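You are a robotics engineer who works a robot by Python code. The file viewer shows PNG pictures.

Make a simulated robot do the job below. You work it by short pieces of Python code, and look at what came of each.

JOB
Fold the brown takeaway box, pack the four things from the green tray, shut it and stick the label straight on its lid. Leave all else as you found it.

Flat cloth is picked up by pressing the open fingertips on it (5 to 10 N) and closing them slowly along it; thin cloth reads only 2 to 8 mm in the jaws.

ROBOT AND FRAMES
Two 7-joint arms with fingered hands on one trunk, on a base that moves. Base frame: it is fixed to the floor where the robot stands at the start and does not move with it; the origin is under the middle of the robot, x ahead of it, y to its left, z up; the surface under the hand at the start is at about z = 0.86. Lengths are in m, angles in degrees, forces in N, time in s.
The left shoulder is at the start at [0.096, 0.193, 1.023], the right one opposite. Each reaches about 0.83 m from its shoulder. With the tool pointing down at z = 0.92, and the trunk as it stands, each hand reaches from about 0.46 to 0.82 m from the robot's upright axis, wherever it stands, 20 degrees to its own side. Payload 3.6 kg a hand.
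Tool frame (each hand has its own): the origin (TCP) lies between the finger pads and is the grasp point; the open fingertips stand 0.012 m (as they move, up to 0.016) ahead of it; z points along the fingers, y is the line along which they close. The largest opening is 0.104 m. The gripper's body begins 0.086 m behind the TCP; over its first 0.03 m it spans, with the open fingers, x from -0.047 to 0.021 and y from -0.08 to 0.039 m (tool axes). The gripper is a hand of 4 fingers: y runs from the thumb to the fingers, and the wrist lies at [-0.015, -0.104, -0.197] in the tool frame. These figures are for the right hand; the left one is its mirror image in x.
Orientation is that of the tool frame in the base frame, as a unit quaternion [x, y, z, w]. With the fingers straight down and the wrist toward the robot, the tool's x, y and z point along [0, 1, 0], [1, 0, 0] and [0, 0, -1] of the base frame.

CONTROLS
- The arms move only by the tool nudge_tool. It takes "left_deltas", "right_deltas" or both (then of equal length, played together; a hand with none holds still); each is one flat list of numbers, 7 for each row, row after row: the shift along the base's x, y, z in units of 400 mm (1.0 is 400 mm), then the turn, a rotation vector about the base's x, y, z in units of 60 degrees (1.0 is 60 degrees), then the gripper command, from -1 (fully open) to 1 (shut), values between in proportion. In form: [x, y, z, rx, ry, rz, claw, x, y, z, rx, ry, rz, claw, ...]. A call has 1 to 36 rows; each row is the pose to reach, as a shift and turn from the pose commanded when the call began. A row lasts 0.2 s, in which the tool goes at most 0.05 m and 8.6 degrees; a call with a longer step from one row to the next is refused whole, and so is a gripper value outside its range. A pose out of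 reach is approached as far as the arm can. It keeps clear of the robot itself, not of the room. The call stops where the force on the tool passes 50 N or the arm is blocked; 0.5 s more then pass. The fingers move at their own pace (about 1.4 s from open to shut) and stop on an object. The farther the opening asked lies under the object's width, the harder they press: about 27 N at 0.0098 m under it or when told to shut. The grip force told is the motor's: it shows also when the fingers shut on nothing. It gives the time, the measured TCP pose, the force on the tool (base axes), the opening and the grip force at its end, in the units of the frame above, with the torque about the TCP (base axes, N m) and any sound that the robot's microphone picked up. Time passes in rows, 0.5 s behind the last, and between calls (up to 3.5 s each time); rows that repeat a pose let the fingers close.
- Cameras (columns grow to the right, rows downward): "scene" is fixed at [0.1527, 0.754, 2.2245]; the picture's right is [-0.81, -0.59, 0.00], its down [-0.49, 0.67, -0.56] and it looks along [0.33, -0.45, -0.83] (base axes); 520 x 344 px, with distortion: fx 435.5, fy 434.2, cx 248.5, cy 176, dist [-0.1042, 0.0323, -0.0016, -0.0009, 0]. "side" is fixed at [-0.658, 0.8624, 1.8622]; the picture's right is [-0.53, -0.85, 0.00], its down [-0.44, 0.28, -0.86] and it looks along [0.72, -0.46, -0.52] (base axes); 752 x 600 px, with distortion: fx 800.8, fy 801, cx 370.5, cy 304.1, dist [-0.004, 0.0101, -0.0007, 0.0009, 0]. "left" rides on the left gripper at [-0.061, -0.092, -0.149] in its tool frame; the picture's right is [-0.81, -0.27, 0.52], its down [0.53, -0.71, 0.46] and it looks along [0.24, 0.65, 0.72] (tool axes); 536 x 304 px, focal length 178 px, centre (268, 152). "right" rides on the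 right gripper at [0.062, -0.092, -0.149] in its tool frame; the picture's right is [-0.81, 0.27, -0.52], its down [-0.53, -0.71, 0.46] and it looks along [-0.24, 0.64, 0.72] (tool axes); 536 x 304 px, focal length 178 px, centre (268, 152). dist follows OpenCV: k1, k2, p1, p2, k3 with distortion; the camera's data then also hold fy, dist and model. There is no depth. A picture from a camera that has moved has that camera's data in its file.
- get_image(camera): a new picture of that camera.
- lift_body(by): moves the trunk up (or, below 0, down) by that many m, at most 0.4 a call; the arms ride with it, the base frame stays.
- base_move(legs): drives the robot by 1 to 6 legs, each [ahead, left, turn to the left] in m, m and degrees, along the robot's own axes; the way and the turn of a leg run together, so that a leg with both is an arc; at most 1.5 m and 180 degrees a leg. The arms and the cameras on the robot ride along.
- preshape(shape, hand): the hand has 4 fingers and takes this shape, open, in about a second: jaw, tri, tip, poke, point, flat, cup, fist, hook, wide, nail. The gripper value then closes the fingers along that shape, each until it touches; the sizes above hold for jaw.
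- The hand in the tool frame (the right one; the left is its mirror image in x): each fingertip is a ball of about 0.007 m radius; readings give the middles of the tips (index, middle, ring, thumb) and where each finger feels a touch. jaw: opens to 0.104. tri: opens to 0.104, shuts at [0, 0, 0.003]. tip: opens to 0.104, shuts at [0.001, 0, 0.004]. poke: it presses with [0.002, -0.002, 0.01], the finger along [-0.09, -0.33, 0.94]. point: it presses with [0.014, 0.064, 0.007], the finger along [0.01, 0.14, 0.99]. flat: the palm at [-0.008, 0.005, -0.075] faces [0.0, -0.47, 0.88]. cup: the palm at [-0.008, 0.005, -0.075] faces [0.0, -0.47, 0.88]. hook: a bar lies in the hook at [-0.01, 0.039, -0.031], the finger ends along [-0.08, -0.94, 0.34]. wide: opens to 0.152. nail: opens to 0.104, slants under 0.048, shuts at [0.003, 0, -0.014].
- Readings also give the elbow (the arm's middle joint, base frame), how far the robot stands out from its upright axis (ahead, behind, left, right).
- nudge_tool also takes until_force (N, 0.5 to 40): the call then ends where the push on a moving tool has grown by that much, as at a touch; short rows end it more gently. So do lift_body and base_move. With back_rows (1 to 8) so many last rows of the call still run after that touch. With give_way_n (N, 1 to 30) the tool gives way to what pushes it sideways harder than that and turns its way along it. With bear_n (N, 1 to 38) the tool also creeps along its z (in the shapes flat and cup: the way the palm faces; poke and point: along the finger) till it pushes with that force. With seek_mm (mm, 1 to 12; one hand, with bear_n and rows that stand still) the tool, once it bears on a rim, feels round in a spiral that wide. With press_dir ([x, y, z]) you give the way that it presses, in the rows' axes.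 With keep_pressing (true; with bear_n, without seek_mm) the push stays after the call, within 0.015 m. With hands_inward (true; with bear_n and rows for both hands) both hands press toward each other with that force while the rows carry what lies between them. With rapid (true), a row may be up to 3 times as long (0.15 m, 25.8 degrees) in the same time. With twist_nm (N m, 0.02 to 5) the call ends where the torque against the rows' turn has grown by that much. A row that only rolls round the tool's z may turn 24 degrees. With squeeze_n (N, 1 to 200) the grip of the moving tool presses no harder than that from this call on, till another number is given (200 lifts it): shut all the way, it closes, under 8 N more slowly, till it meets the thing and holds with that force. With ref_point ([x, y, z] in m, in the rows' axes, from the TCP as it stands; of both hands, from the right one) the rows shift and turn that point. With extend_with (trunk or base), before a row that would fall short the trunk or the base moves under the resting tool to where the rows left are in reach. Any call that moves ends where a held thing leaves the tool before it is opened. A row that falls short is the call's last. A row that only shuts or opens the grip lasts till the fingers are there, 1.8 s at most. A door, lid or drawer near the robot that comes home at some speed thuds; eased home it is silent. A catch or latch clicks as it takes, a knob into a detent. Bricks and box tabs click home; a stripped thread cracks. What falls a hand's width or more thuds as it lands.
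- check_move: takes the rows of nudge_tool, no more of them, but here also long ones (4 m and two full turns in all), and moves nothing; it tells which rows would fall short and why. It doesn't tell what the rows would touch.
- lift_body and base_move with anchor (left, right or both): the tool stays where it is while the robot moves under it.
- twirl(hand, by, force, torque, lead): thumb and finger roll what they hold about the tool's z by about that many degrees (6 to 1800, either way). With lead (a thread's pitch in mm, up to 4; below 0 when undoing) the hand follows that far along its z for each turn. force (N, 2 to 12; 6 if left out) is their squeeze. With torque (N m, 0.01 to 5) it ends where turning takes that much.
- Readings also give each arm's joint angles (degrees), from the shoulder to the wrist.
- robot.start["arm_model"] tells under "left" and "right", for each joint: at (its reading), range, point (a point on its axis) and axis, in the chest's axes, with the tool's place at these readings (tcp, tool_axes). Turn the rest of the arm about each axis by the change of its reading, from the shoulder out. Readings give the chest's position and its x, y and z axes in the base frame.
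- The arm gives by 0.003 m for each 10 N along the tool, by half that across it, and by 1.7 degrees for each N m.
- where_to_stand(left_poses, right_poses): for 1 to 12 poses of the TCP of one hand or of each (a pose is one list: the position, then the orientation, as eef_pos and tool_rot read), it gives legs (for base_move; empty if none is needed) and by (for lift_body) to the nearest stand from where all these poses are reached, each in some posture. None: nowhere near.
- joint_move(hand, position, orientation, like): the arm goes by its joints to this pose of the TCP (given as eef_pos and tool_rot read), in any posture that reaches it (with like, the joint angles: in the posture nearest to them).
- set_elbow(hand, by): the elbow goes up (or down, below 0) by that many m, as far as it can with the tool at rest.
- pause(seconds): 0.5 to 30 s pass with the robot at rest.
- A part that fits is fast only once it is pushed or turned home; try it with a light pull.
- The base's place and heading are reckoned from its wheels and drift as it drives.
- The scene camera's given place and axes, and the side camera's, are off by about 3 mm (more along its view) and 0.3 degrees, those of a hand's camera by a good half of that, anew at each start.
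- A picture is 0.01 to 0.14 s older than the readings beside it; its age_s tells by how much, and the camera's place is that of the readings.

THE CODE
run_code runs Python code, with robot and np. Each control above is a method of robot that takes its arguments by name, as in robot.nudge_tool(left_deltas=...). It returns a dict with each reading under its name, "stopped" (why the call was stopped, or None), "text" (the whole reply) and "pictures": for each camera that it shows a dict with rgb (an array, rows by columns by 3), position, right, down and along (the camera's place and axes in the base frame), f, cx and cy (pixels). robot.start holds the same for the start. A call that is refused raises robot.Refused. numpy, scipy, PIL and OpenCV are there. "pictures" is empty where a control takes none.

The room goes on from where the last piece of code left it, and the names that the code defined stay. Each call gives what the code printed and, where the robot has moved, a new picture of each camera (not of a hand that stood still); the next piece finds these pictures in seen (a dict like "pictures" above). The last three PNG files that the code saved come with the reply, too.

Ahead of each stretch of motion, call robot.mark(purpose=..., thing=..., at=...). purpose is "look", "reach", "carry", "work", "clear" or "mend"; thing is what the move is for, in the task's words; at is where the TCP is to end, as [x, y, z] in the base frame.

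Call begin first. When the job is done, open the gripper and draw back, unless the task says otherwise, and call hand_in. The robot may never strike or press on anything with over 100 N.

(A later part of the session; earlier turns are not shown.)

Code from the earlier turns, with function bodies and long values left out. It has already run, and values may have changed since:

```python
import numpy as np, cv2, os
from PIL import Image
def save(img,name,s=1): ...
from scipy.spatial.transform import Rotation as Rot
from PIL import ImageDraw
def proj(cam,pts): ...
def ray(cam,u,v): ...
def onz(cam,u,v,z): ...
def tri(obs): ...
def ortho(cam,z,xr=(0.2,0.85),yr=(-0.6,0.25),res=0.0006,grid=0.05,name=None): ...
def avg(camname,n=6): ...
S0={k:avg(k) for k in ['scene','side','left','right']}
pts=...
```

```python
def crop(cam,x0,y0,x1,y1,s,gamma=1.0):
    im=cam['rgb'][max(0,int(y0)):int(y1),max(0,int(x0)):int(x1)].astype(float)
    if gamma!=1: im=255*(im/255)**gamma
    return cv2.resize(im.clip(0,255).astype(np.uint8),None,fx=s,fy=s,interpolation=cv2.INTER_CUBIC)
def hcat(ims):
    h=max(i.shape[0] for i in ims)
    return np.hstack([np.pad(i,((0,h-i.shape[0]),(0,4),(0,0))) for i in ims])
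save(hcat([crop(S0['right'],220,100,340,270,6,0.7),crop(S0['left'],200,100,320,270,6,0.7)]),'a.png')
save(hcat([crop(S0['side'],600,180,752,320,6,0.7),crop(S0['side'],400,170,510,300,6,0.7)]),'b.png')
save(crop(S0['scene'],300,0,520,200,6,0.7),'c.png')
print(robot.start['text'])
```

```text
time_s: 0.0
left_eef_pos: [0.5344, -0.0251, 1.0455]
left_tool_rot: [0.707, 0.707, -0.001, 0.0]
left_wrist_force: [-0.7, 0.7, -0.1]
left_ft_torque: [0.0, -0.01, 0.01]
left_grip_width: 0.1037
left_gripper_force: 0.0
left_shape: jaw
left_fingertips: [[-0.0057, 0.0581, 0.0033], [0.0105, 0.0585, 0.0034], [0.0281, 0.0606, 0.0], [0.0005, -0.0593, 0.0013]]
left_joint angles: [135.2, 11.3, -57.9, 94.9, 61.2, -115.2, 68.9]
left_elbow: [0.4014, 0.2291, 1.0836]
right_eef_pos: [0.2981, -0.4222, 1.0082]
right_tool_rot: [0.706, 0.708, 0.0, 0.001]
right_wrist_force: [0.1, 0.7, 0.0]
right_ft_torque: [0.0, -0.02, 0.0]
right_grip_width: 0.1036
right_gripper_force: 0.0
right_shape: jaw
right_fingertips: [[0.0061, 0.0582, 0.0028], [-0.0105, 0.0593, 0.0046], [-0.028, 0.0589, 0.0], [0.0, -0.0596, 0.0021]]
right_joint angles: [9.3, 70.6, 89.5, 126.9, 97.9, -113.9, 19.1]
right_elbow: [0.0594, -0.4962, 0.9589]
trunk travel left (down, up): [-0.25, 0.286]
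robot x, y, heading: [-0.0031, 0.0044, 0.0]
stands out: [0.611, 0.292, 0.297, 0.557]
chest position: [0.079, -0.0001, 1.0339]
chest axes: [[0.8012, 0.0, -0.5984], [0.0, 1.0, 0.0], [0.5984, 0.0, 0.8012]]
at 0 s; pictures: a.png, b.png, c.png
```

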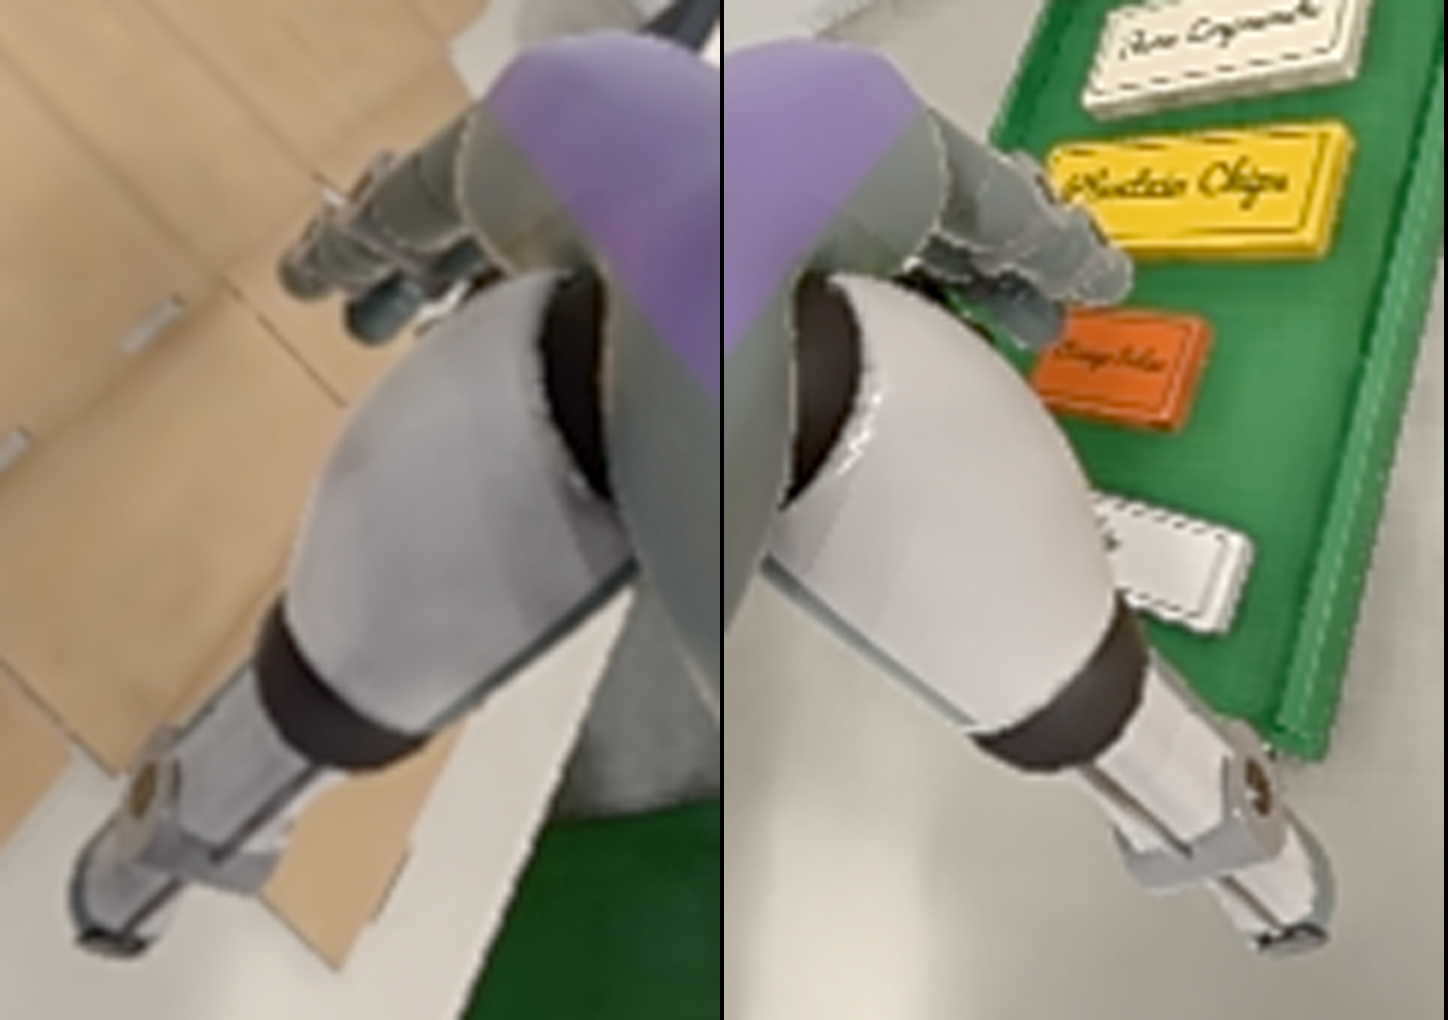

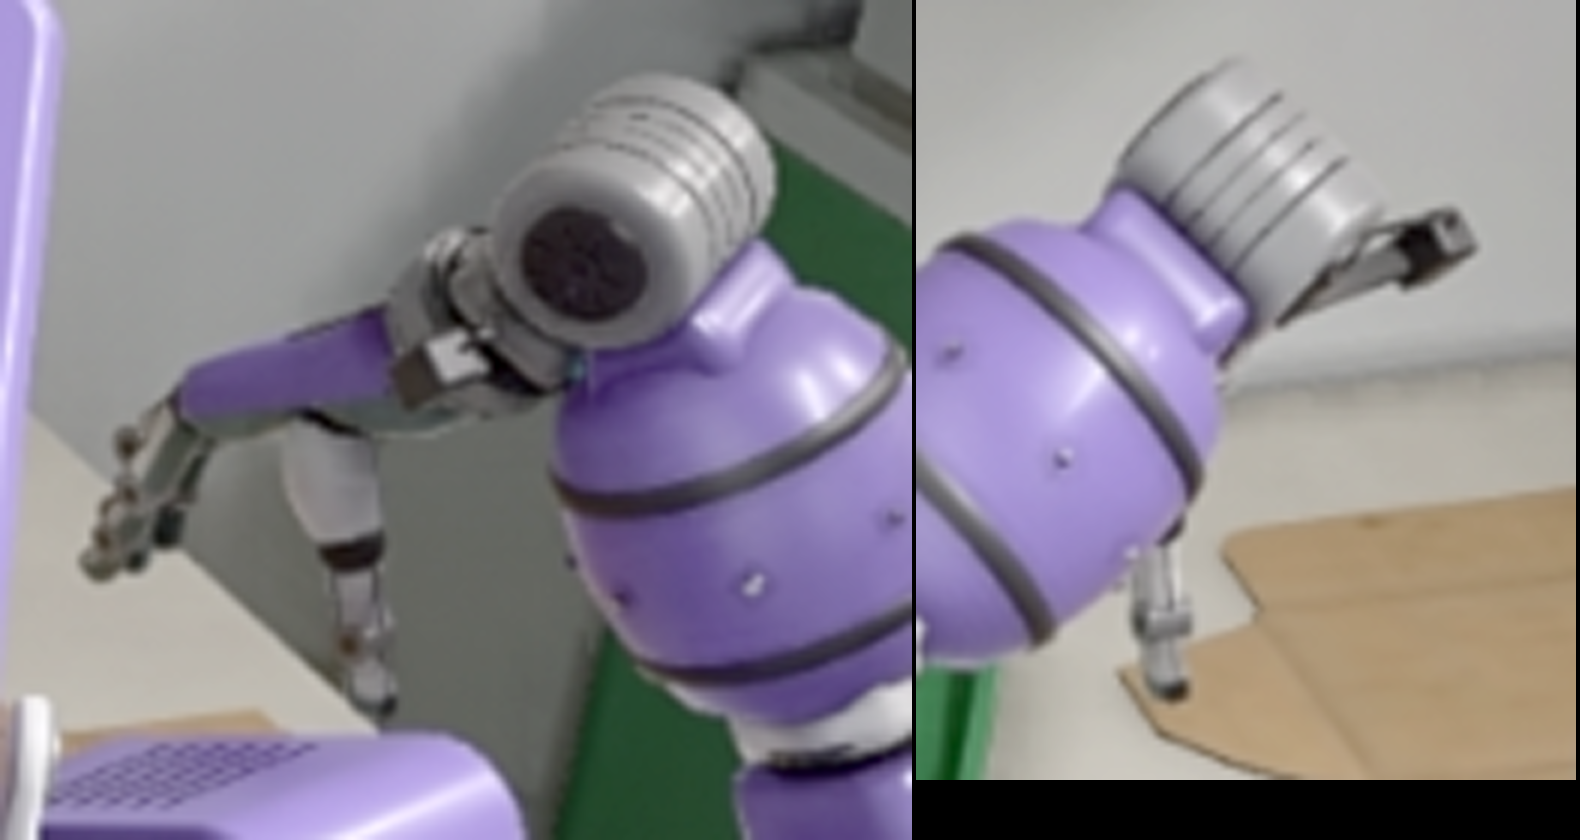

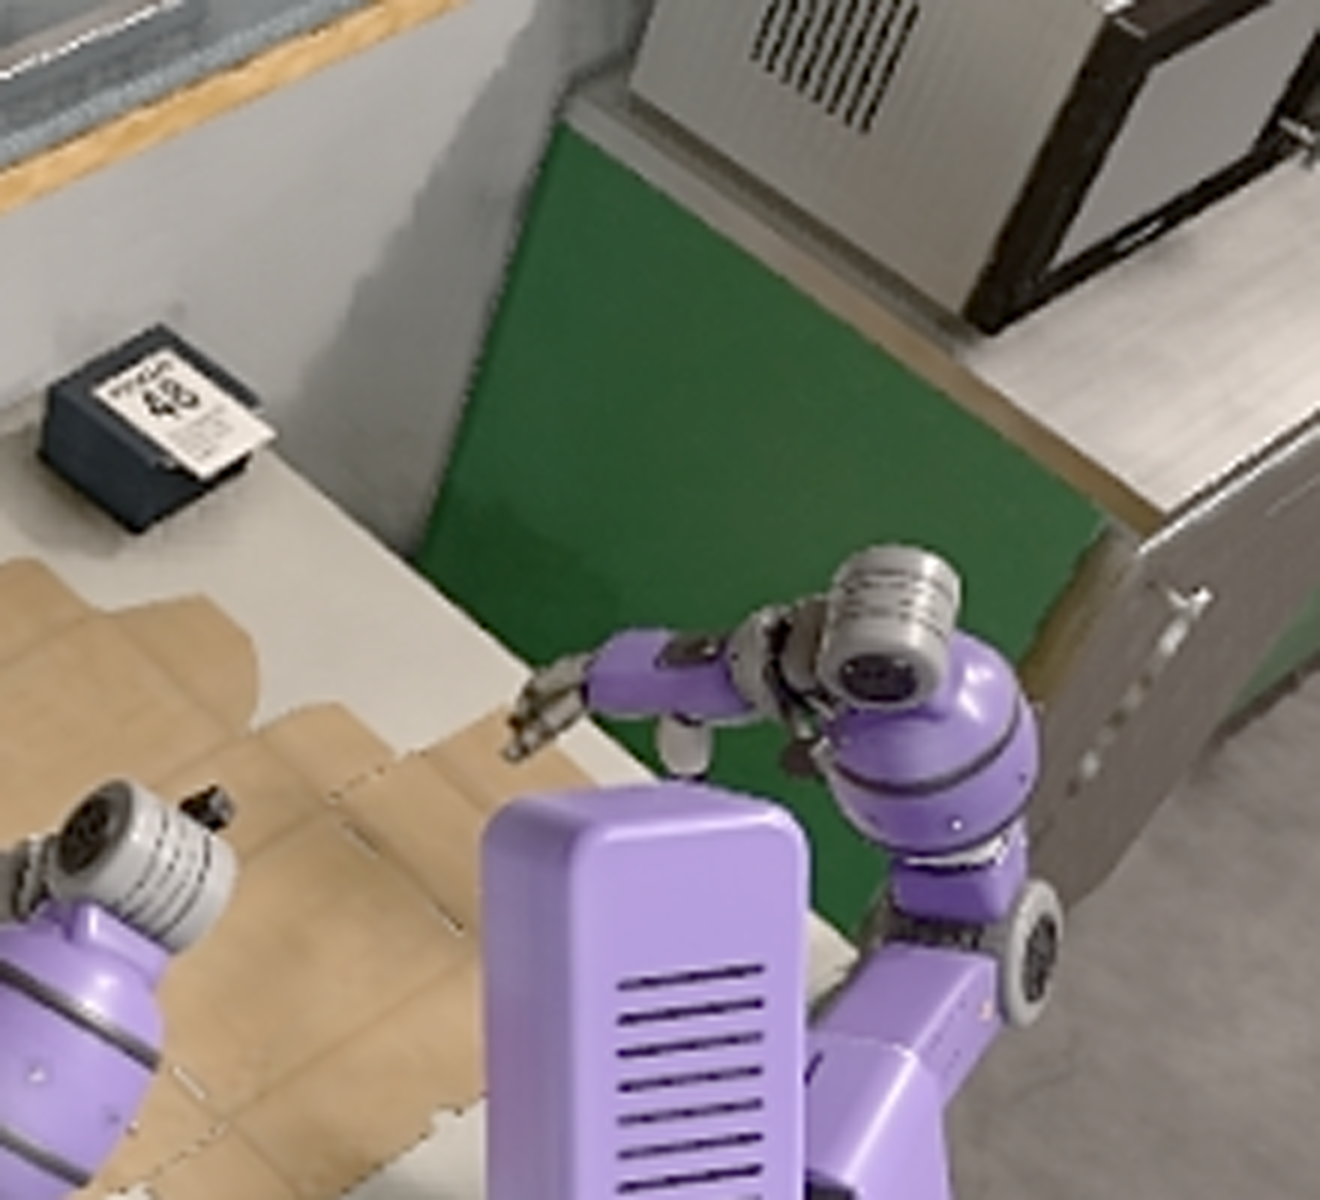

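```python
ZT=0.856
def frame(c,ang):
    a=np.radians(ang);return np.array([c[0],c[1],0.]),np.array([[np.cos(a),-np.sin(a),0],[np.sin(a),np.cos(a),0],[0,0,1]])
BC,BR=frame((0.428,-0.297),-17.8)
def W(p): return BC+np.asarray(p,float)@BR.T
def Bx(p): return (np.asarray(p,float)-BC)@BR
def orthoB(cam,z,ur=(-0.25,0.5),vr=(-0.4,0.4),res=0.0006,grid=0.05,name=None,gamma=1):
    us=np.arange(ur[1],ur[0],-res);vs=np.arange(vr[1],vr[0],-res)
    U,V=np.meshgrid(us,vs,indexing='ij')
    uv=(proj(cam,W(np.stack([U,V,np.full_like(U,z)],-1)))-0.5).astype(np.float32)
    im=cv2.remap(cam['rgb'],uv[...,0],uv[...,1],cv2.INTER_CUBIC)
    im=Image.fromarray(im);dr=ImageDraw.Draw(im,'RGBA')
    if grid:
        for x in np.arange(np.ceil(ur[0]/grid)*grid,ur[1],grid):
            r=(ur[1]-x)/res;dr.line([(0,r),(im.width,r)],fill=(0,255,255,60));dr.text((2,r),'%.2f'%x,fill=(255,0,0))
        for y in np.arange(np.ceil(vr[0]/grid)*grid,vr[1],grid):
            c=(vr[1]-y)/res;dr.line([(c,0),(c,im.height)],fill=(0,255,255,60));dr.text((c,2),'%.2f'%y,fill=(255,0,0))
    if name: im.save(name)
    return np.array(im)
orthoB(S0['right'],0.8578,name='a.png',ur=(-0.25,0.45),res=0.0005,vr=(-0.35,0.35))
orthoB(S0['left'],0.8578,name='b.png',ur=(-0.25,0.45),res=0.0005,vr=(-0.35,0.35))
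orthoB(S0['scene'],0.8578,name='c.png',ur=(-0.9,0.6),vr=(-1.0,1.2),res=0.0016,grid=0.1)
for z in (0.3,0.45,0.6,0.7): print(z,Bx(onz(S0['side'],660,410,z)),Bx(onz(S0['side'],690,405,z)))
for z in (1.3,1.4,1.5): print('shelf',z,Bx(onz(S0['side'],300,42,z)),Bx(onz(S0['scene'],200,72,z)),Bx(onz(S0['side'],708,13,z)))
print('cab',Bx(onz(S0['scene'],493,86,0.9)),Bx(onz(S0['scene'],394,15,0.9)),Bx(onz(S0['side'],724,190,0.9)))
print('robot',Bx([0,0,0]))
```

```text
0.3 [ 0.2776 -0.5799  0.3   ] [ 0.2764 -0.684   0.3   ]
0.45 [ 0.1177 -0.4501  0.45  ] [ 0.1165 -0.5442  0.45  ]
0.6 [-0.0423 -0.3203  0.6   ] [-0.0433 -0.4044  0.6   ]
0.7 [-0.149  -0.2338  0.7   ] [-0.1499 -0.3112  0.7   ]
shelf 1.3 [1.013  0.3707 1.3   ] [0.3257 0.4447 1.3   ] [ 1.0722 -1.0397  1.3   ]
shelf 1.4 [0.5858 0.442  1.4   ] [0.2273 0.4958 1.4   ] [ 0.6345 -0.7175  1.4   ]
shelf 1.5 [0.1587 0.5134 1.5   ] [0.129  0.5468 1.5   ] [ 0.1968 -0.3952  1.5   ]
cab [-0.1019 -0.7744  0.9   ] [ 0.5115 -0.7828  0.9   ] [ 0.5331 -0.8283  0.9   ]
robot [-0.4983  0.1519  0.    ]
at 0 s; pictures: a.png, b.png, c.png
```

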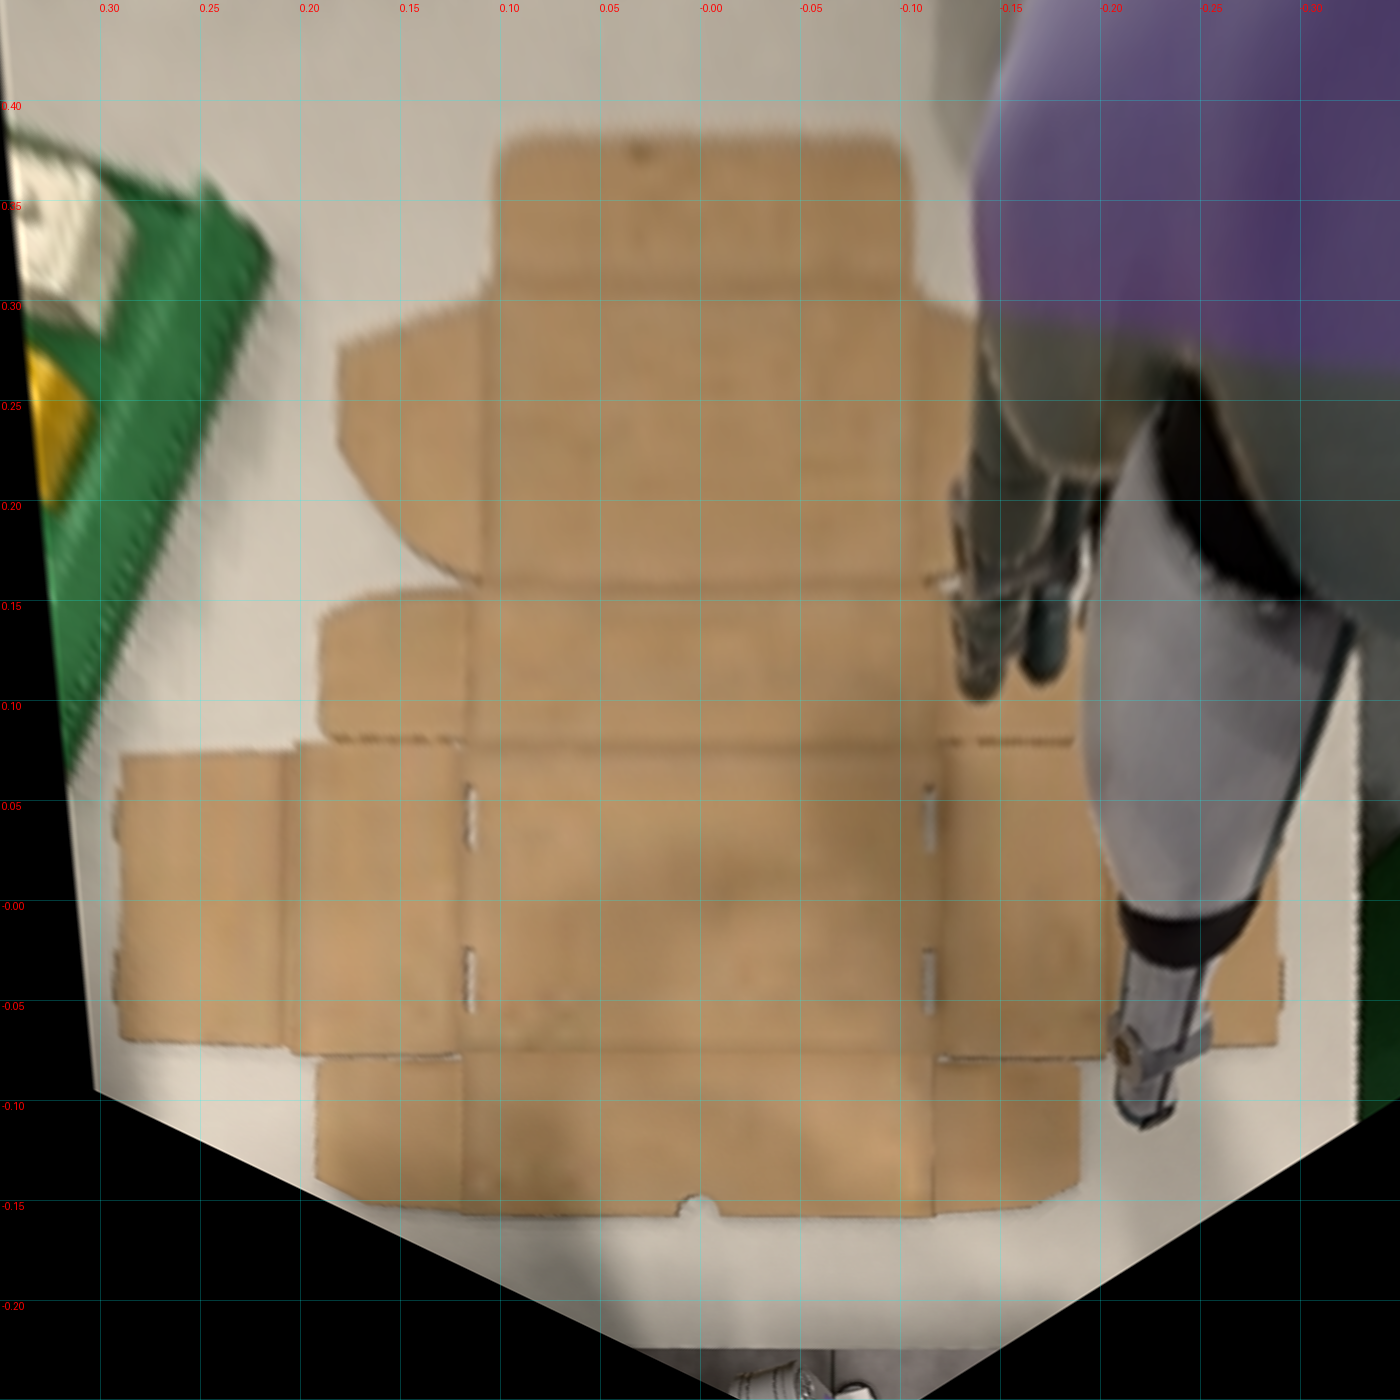

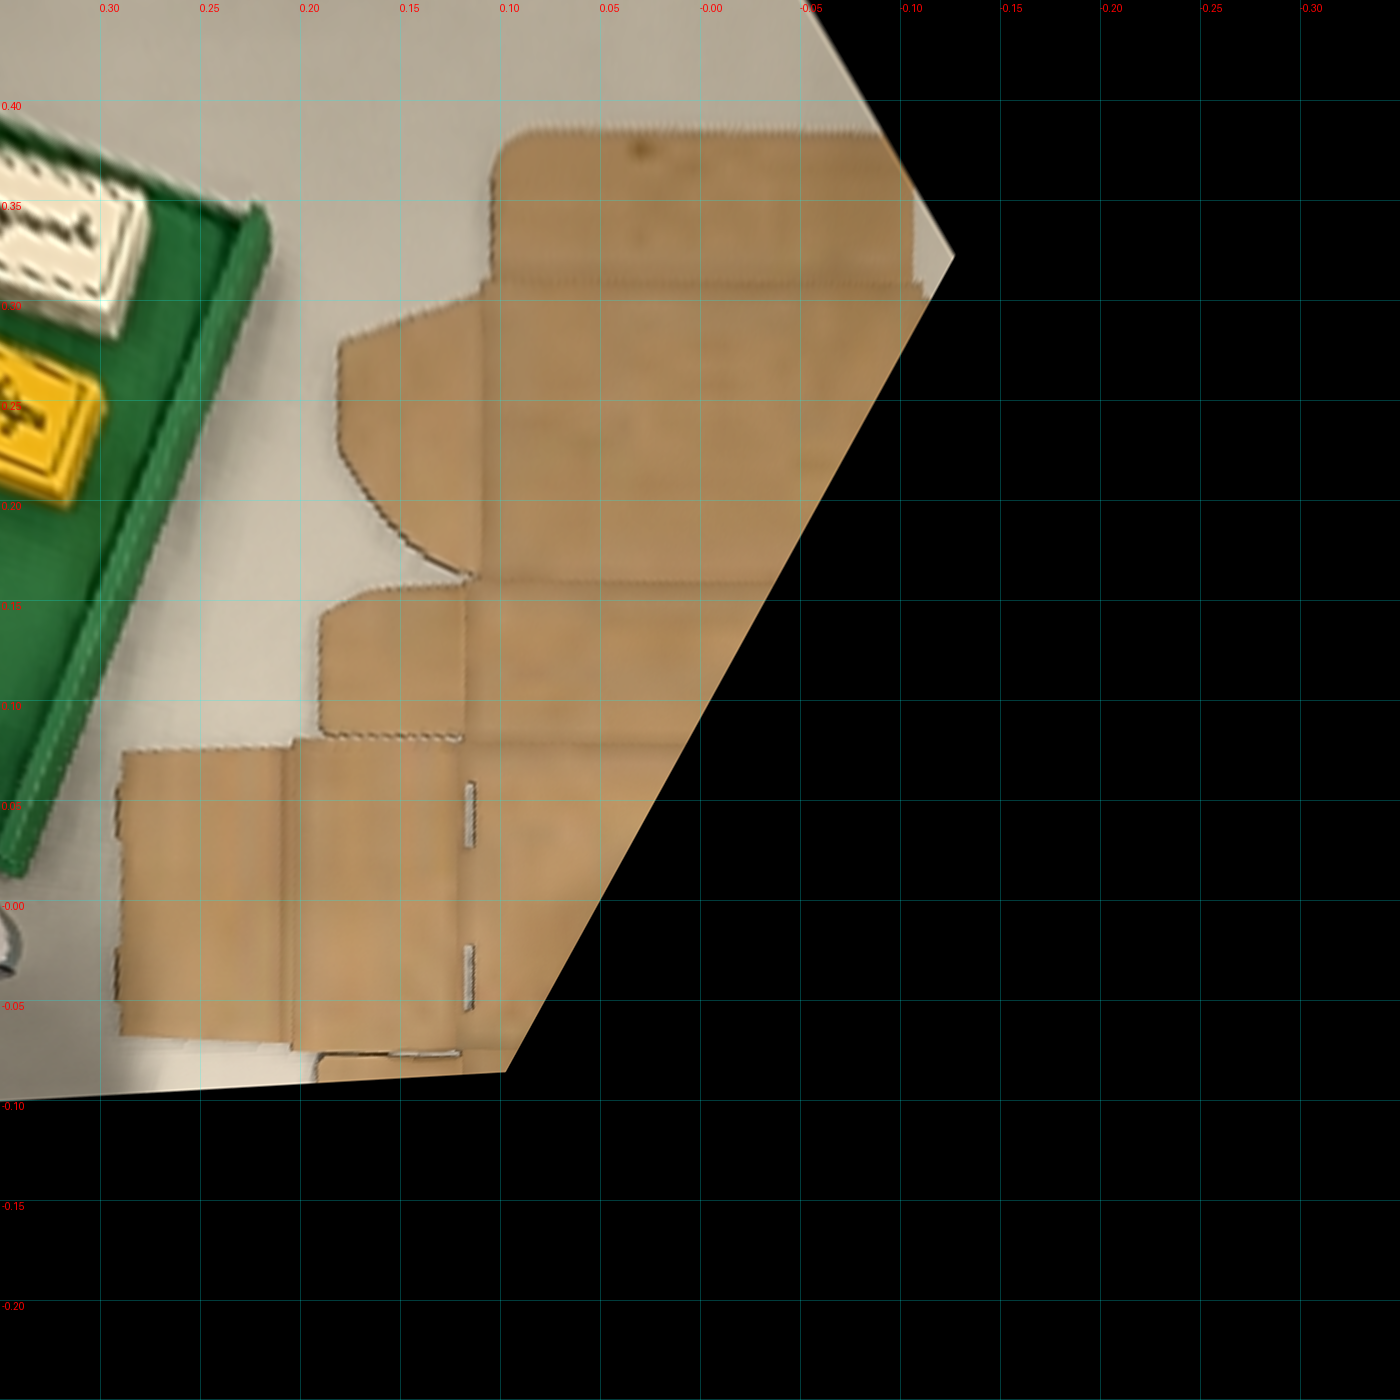

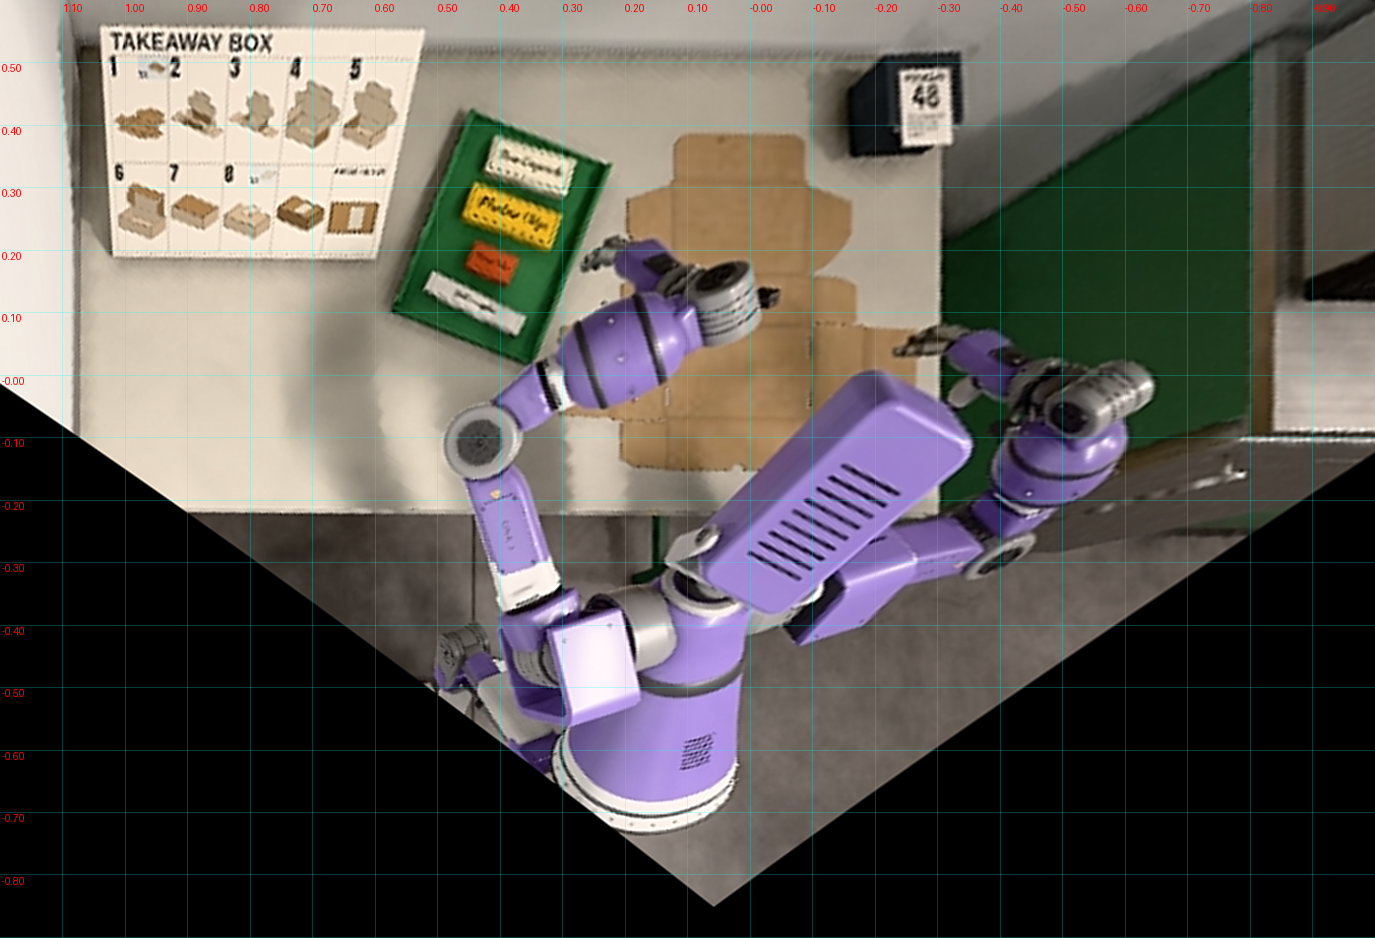

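```python
ST=dict(robot.start)
CMD={}
def upd(r,show=True,hands=('left','right')):
    global ST
    ST=dict(ST,**r)
    if show:
        print('t',r.get('time_s'),'stopped:',r['stopped'])
        for h in hands:
            if h+'_eef_pos' in r:
                Rm=BR.T@Rot.from_quat(r[h+'_tool_rot']).as_matrix()
                print(' ',h,'B',Bx(r[h+'_eef_pos']),'y',Rm[:,1].round(2),'z',Rm[:,2].round(2),'F_B',(np.array(r[h+'_wrist_force'])@BR).round(1),'w',r[h+'_grip_width'],'gf',r[h+'_gripper_force'],'q',r[h+'_joint angles'])
        known=('time_s','left_eef','right_eef','left_tool','right_tool','left_wrist','right_wrist','left_ft','right_ft','left_grip','right_grip','left_shape','right_shape','left_fingertips','right_fingertips','left_joint','right_joint','left_elbow','right_elbow','trunk travel','robot x','stands out','chest')
        for l in r['text'].split('\n'):
            if not l.startswith(known): print('  >',l)
    return r
robot.mark(purpose='reach',thing='takeaway box',at=[0.43,-0.3,1.04])
r=upd(robot.base_move(legs=[[-0.038,-0.131,-17.8]]))
r=upd(robot.lift_body(by=0.2,anchor='both'))
print(r['text'])
```

```text
t 2.1 stopped: None
  left B [ 0.0208 -0.0088  1.0453] y [1. 0. 0.] z [ 0.  0. -1.] F_B [-1.1 -0.8  1. ] w 0.1037 gf 0.0 q [135.2, 11.3, -57.9, 94.9, 61.2, -115.2, 68.9]
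  right B [-0.2161 -0.4059  1.008 ] y [1. 0. 0.] z [ 0.  0. -1.] F_B [0.3 0.2 0.1] w 0.1036 gf 0.0 q [9.4, 70.6, 89.5, 126.9, 97.9, -113.9, 19.2]
t 5.8 stopped: None
  left B [ 0.0195 -0.0083  1.0452] y [ 1.  0. -0.] z [-0.  0. -1.] F_B [-0.2  0.2 -0.1] w 0.1037 gf 0.0 q [103.9, 18.2, -75.1, 101.3, 46.8, -95.5, 75.0]
  right B [-0.2155 -0.4066  1.0061] y [ 1.  0. -0.] z [-0.  0. -1.] F_B [ 0.2 -0.   0.3] w 0.1036 gf 0.1 q [-5.7, 42.2, 59.4, 135.6, 68.0, -93.4, 2.0]
time_s: 5.8
left_eef_pos: [0.444, -0.3109, 1.0452]
left_tool_rot: [0.807, 0.59, 0.001, -0.001]
left_wrist_force: [-0.1, 0.2, -0.1]
left_ft_torque: [0.0, 0.0, 0.04]
left_grip_width: 0.1037
left_gripper_force: 0.0
left_shape: jaw
left_fingertips: [[-0.0057, 0.0581, 0.0033], [0.0105, 0.0585, 0.0034], [0.0281, 0.0606, 0.0], [0.0005, -0.0593, 0.0013]]
left_joint angles: [103.9, 18.2, -75.1, 101.3, 46.8, -95.5, 75.0]
left_elbow: [0.366, 0.0183, 1.1793]
right_eef_pos: [0.0985, -0.6182, 1.0061]
right_tool_rot: [0.807, 0.59, 0.0, -0.001]
right_wrist_force: [0.2, -0.1, 0.3]
right_ft_torque: [-0.03, -0.03, -0.07]
right_grip_width: 0.1036
right_gripper_force: 0.1
right_shape: jaw
right_fingertips: [[0.0061, 0.0582, 0.0028], [-0.0105, 0.0593, 0.0046], [-0.028, 0.0589, 0.0], [0.0, -0.0596, 0.0021]]
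right_joint angles: [-5.7, 42.2, 59.4, 135.6, 68.0, -93.4, 2.0]
right_elbow: [-0.2186, -0.513, 1.0238]
trunk travel left (down, up): [-0.45, 0.086]
robot x, y, heading: [-0.0589, -0.1234, -17.9]
stands out: [0.612, 0.26, 0.324, 0.504]
chest position: [-0.0208, -0.1358, 1.2294]
chest axes: [[0.8758, -0.2794, -0.3935], [0.304, 0.9527, 0.0], [0.3749, -0.1197, 0.9193]]
at 6 s; pictures: scene, right, left, side
```

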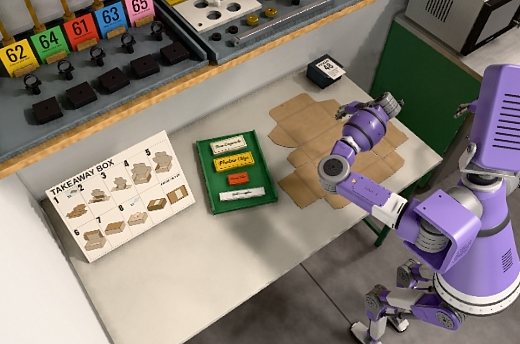

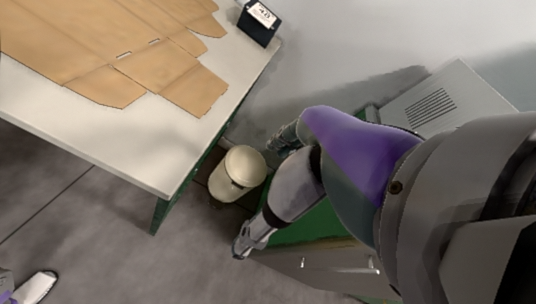

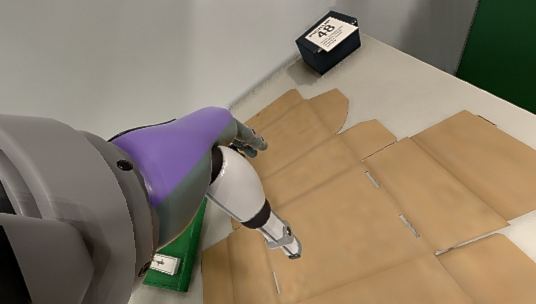

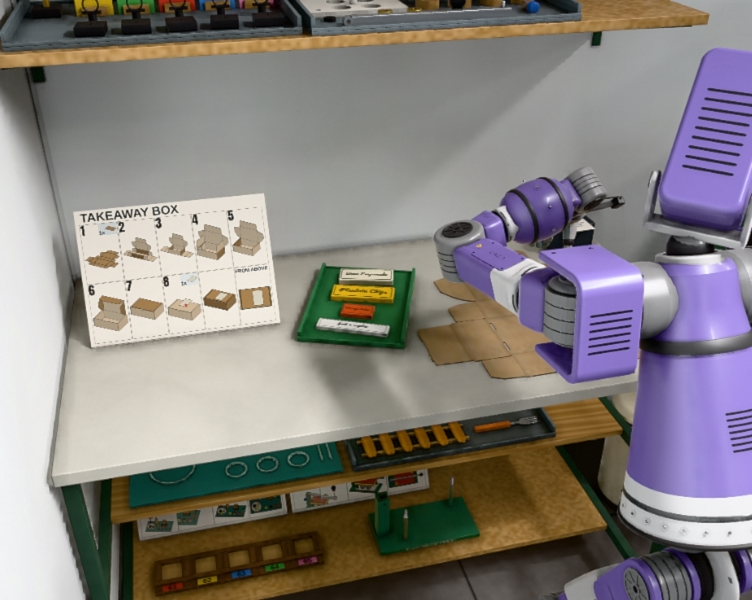

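```python
from scipy.optimize import least_squares
AM=robot.start['arm_model']
def chest():
    return np.array(ST['chest position']),np.array(ST['chest axes']).T
def fk(h,q,ch=None):
    m=AM[h];cp,cR=ch or chest()
    Rm=np.eye(3);t=np.zeros(3);pts=[]
    for i in range(7):
        p=np.array(m['point'][i]);a=np.array(m['axis'][i]);a=a/np.linalg.norm(a)
        pts.append(cp+cR@(Rm@p+t))
        Ri=Rot.from_rotvec(a*np.radians(q[i]-m['at'][i])).as_matrix()
        t=Rm@(p-Ri@p)+t;Rm=Rm@Ri
    return cp+cR@(Rm@np.array(m['tcp'])+t), cR@Rm@np.array(m['tool_axes']).T, np.array(pts)
for h in ('left','right'):
    p,Rm,pts=fk(h,ST[h+'_joint angles']);print(p,ST[h+'_eef_pos'],Rot.from_matrix(Rm).as_quat(),Bx(pts))
def ik(h,pB,RB,q0=None,ch=None):
    q0=np.array(ST[h+'_joint angles'] if q0 is None else q0,float)
    rg=np.array(AM[h]['range']);pw=W(pB);Rw=BR@RB
    mid=rg.mean(1);half=(rg[:,1]-rg[:,0])/2
    def f(q):
        p,Rm,_=fk(h,q,ch)
        return np.r_[(p-pw)*1000,Rot.from_matrix(Rm@Rw.T).as_rotvec()*200,(q-q0)*0.004,((q-mid)/half)**4*0.5]
    s=least_squares(f,np.clip(q0,rg[:,0]+.1,rg[:,1]-.1),bounds=(rg[:,0],rg[:,1]))
    return s.x,np.linalg.norm(s.fun[:6])
R0=np.array([[0,1,0],[1,0,0],[0,0,-1.]])
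def ori(yaw=0,pitch=0,roll=0):
    # box frame; yaw about z (left +), pitch + tilts fingers forward (toward tool y), roll + tilts fingers to the hand's left
    return Rot.from_euler('z',yaw,degrees=True).as_matrix()@Rot.from_euler('x',roll,degrees=True).as_matrix()@Rot.from_euler('y',-pitch,degrees=True).as_matrix()@R0
# blank model
ZB=0.8572
def panels(a={}):
    g=lambda k:np.radians(a.get(k,0))
    out={}
    def T(Rm,t,axis,pt,ang):
        Ri=Rot.from_rotvec(np.array(axis,float)*ang).as_matrix();pt=np.array(pt,float)
        return Rm@Ri, Rm@(pt-Ri@pt)+t
    def add(n,Tr,poly): out[n]=np.array([Tr[0]@np.array([x,y,0])+Tr[1] for x,y in poly])
    I=(Rot.from_euler('z',a.get('yaw',0),degrees=True).as_matrix(),np.array([a.get('u',0),a.get('v',0),ZB]))
    add('floor',I,[(-.0765,-.121),(-.0765,.121),(.0765,.121),(.0765,-.121)])
    F=T(*I,(0,1,0),(-.0765,0,0),g('F'));add('F',F,[(-.0765,-.118),(-.0765,.118),(-.158,.118),(-.158,.01),(-.148,0),(-.158,-.01),(-.158,-.118)])
    K=T(*I,(0,-1,0),(.0765,0,0),g('K'));add('K',K,[(.0765,-.118),(.0765,.118),(.158,.118),(.158,-.118)])
    L=T(*K,(0,-1,0),(.158,0,0),g('L'));add('L',L,[(.158,-.11),(.158,.11),(.308,.11),(.308,-.11)])
    Tk=T(*L,(0,-1,0),(.308,0,0),g('T'));add('T',Tk,[(.308,-.105),(.308,.105),(.367,.105),(.379,.1),(.384,.088),(.384,-.088),(.379,-.1),(.367,-.105)])
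    for s,n in ((1,'l'),(-1,'r')):
        E=T(*F,(s,0,0),(0,s*.118,0),g('EF'+n));add('EF'+n,E,[(-.081,s*.118),(-.081,s*.19),(-.141,s*.19),(-.153,s*.168),(-.157,s*.118)])
        E=T(*K,(s,0,0),(0,s*.118,0),g('EK'+n));add('EK'+n,E,[(.081,s*.118),(.081,s*.19),(.141,s*.19),(.153,s*.168),(.157,s*.118)])
        Wg=T(*L,(s,0,0),(0,s*.11,0),g('W'+n));add('W'+n,Wg,[(.16,s*.11),(.164,s*.125),(.178,s*.149),(.2,s*.168),(.224,s*.181),(.277,s*.181),(.302,s*.11)])
        O=T(*I,(s,0,0),(0,s*.121,0),g('O'+n));add('O'+n,O,[(-.078,s*.121),(-.078,s*.204),(.078,s*.204),(.078,s*.121)])
        St=T(*O,(s,0,0),(0,s*.204,0),g('N'+n)/2);N=T(*St,(s,0,0),(0,s*.21,0),g('N'+n)/2)
        add('N'+n,N,[(-.074,s*.21),(-.071,s*.29),(.071,s*.29),(.074,s*.21)])
        for j in (1,-1):
            add('slot%s%d'%(n,j),I,[(j*.025,s*.113),(j*.025,s*.117),(j*.057,s*.117),(j*.057,s*.113)])
            add('tab%s%d'%(n,j),N,[(j*.027,s*.29),(j*.029,s*.293),(j*.053,s*.293),(j*.055,s*.29)])
    return out
def overlay(cam,a,s=3,box=None,extra=None,gamma=0.85,only=None):
    x0,y0,x1,y1=box or (0,0,cam['rgb'].shape[1],cam['rgb'].shape[0])
    im=crop(cam,x0,y0,x1,y1,s,gamma).copy()
    if a is not None:
      for n,poly in panels(a).items():
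        if only and not n.startswith(only): continue
        pp=np.vstack([np.linspace(poly[i],poly[(i+1)%len(poly)],8) for i in range(len(poly))]);pw=W(pp)
        ok=((pw-cam['position'])@cam['along'])>0.02
        uv=(proj(cam,pw)-[x0,y0])*s
        for i in range(len(uv)-1):
            if ok[i] and ok[i+1]: cv2.line(im,tuple(np.round(uv[i]*8-4).astype(int).tolist()),tuple(np.round(uv[i+1]*8-4).astype(int).tolist()),(0,255,255),1,cv2.LINE_AA,3)
    for p in (extra if extra is not None else []):
        uv=(proj(cam,W(p))-[x0,y0])*s;cv2.circle(im,tuple(uv.round().astype(int).tolist()),3,(255,0,0),-1)
    return im
S1={k:avg(k) for k in ['scene','side','left','right']}
BOX={'u':0.001,'v':0.0}
save(overlay(S1['left'],BOX,4,(190,0,536,304)),'a.png');save(overlay(S1['right'],BOX,5,(0,0,300,210)),'b.png')
save(np.vstack([overlay(S0['right'],BOX,3,(0,0,400,280)),overlay(S0['left'],BOX,3,(136,0,536,304))]),'c.png')
```

```text
[ 0.4452 -0.3104  1.0459] [0.444, -0.3109, 1.0452] [ 0.8072  0.5903  0.0002 -0.0001] [[-0.4584  0.1409  1.2215]
 [-0.4586  0.2089  1.2215]
 [-0.3708  0.2383  1.2072]
 [-0.1563  0.2802  1.1798]
 [-0.1137  0.1953  1.1978]
 [-0.0841  0.0071  1.2432]
 [-0.051   0.0072  1.1992]]
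[ 0.0977 -0.6174  1.0074] [0.0985, -0.6182, 1.0061] [ 0.8075  0.5899 -0.0002 -0.0015] [[-0.458  -0.1083  1.2215]
 [-0.4579 -0.1763  1.2215]
 [-0.4912 -0.2392  1.1608]
 [-0.5479 -0.4046  1.0267]
 [-0.4698 -0.4283  1.0784]
 [-0.3204 -0.4215  1.2049]
 [-0.2874 -0.4213  1.1609]]
at 6 s; pictures: a.png, b.png, c.png
```

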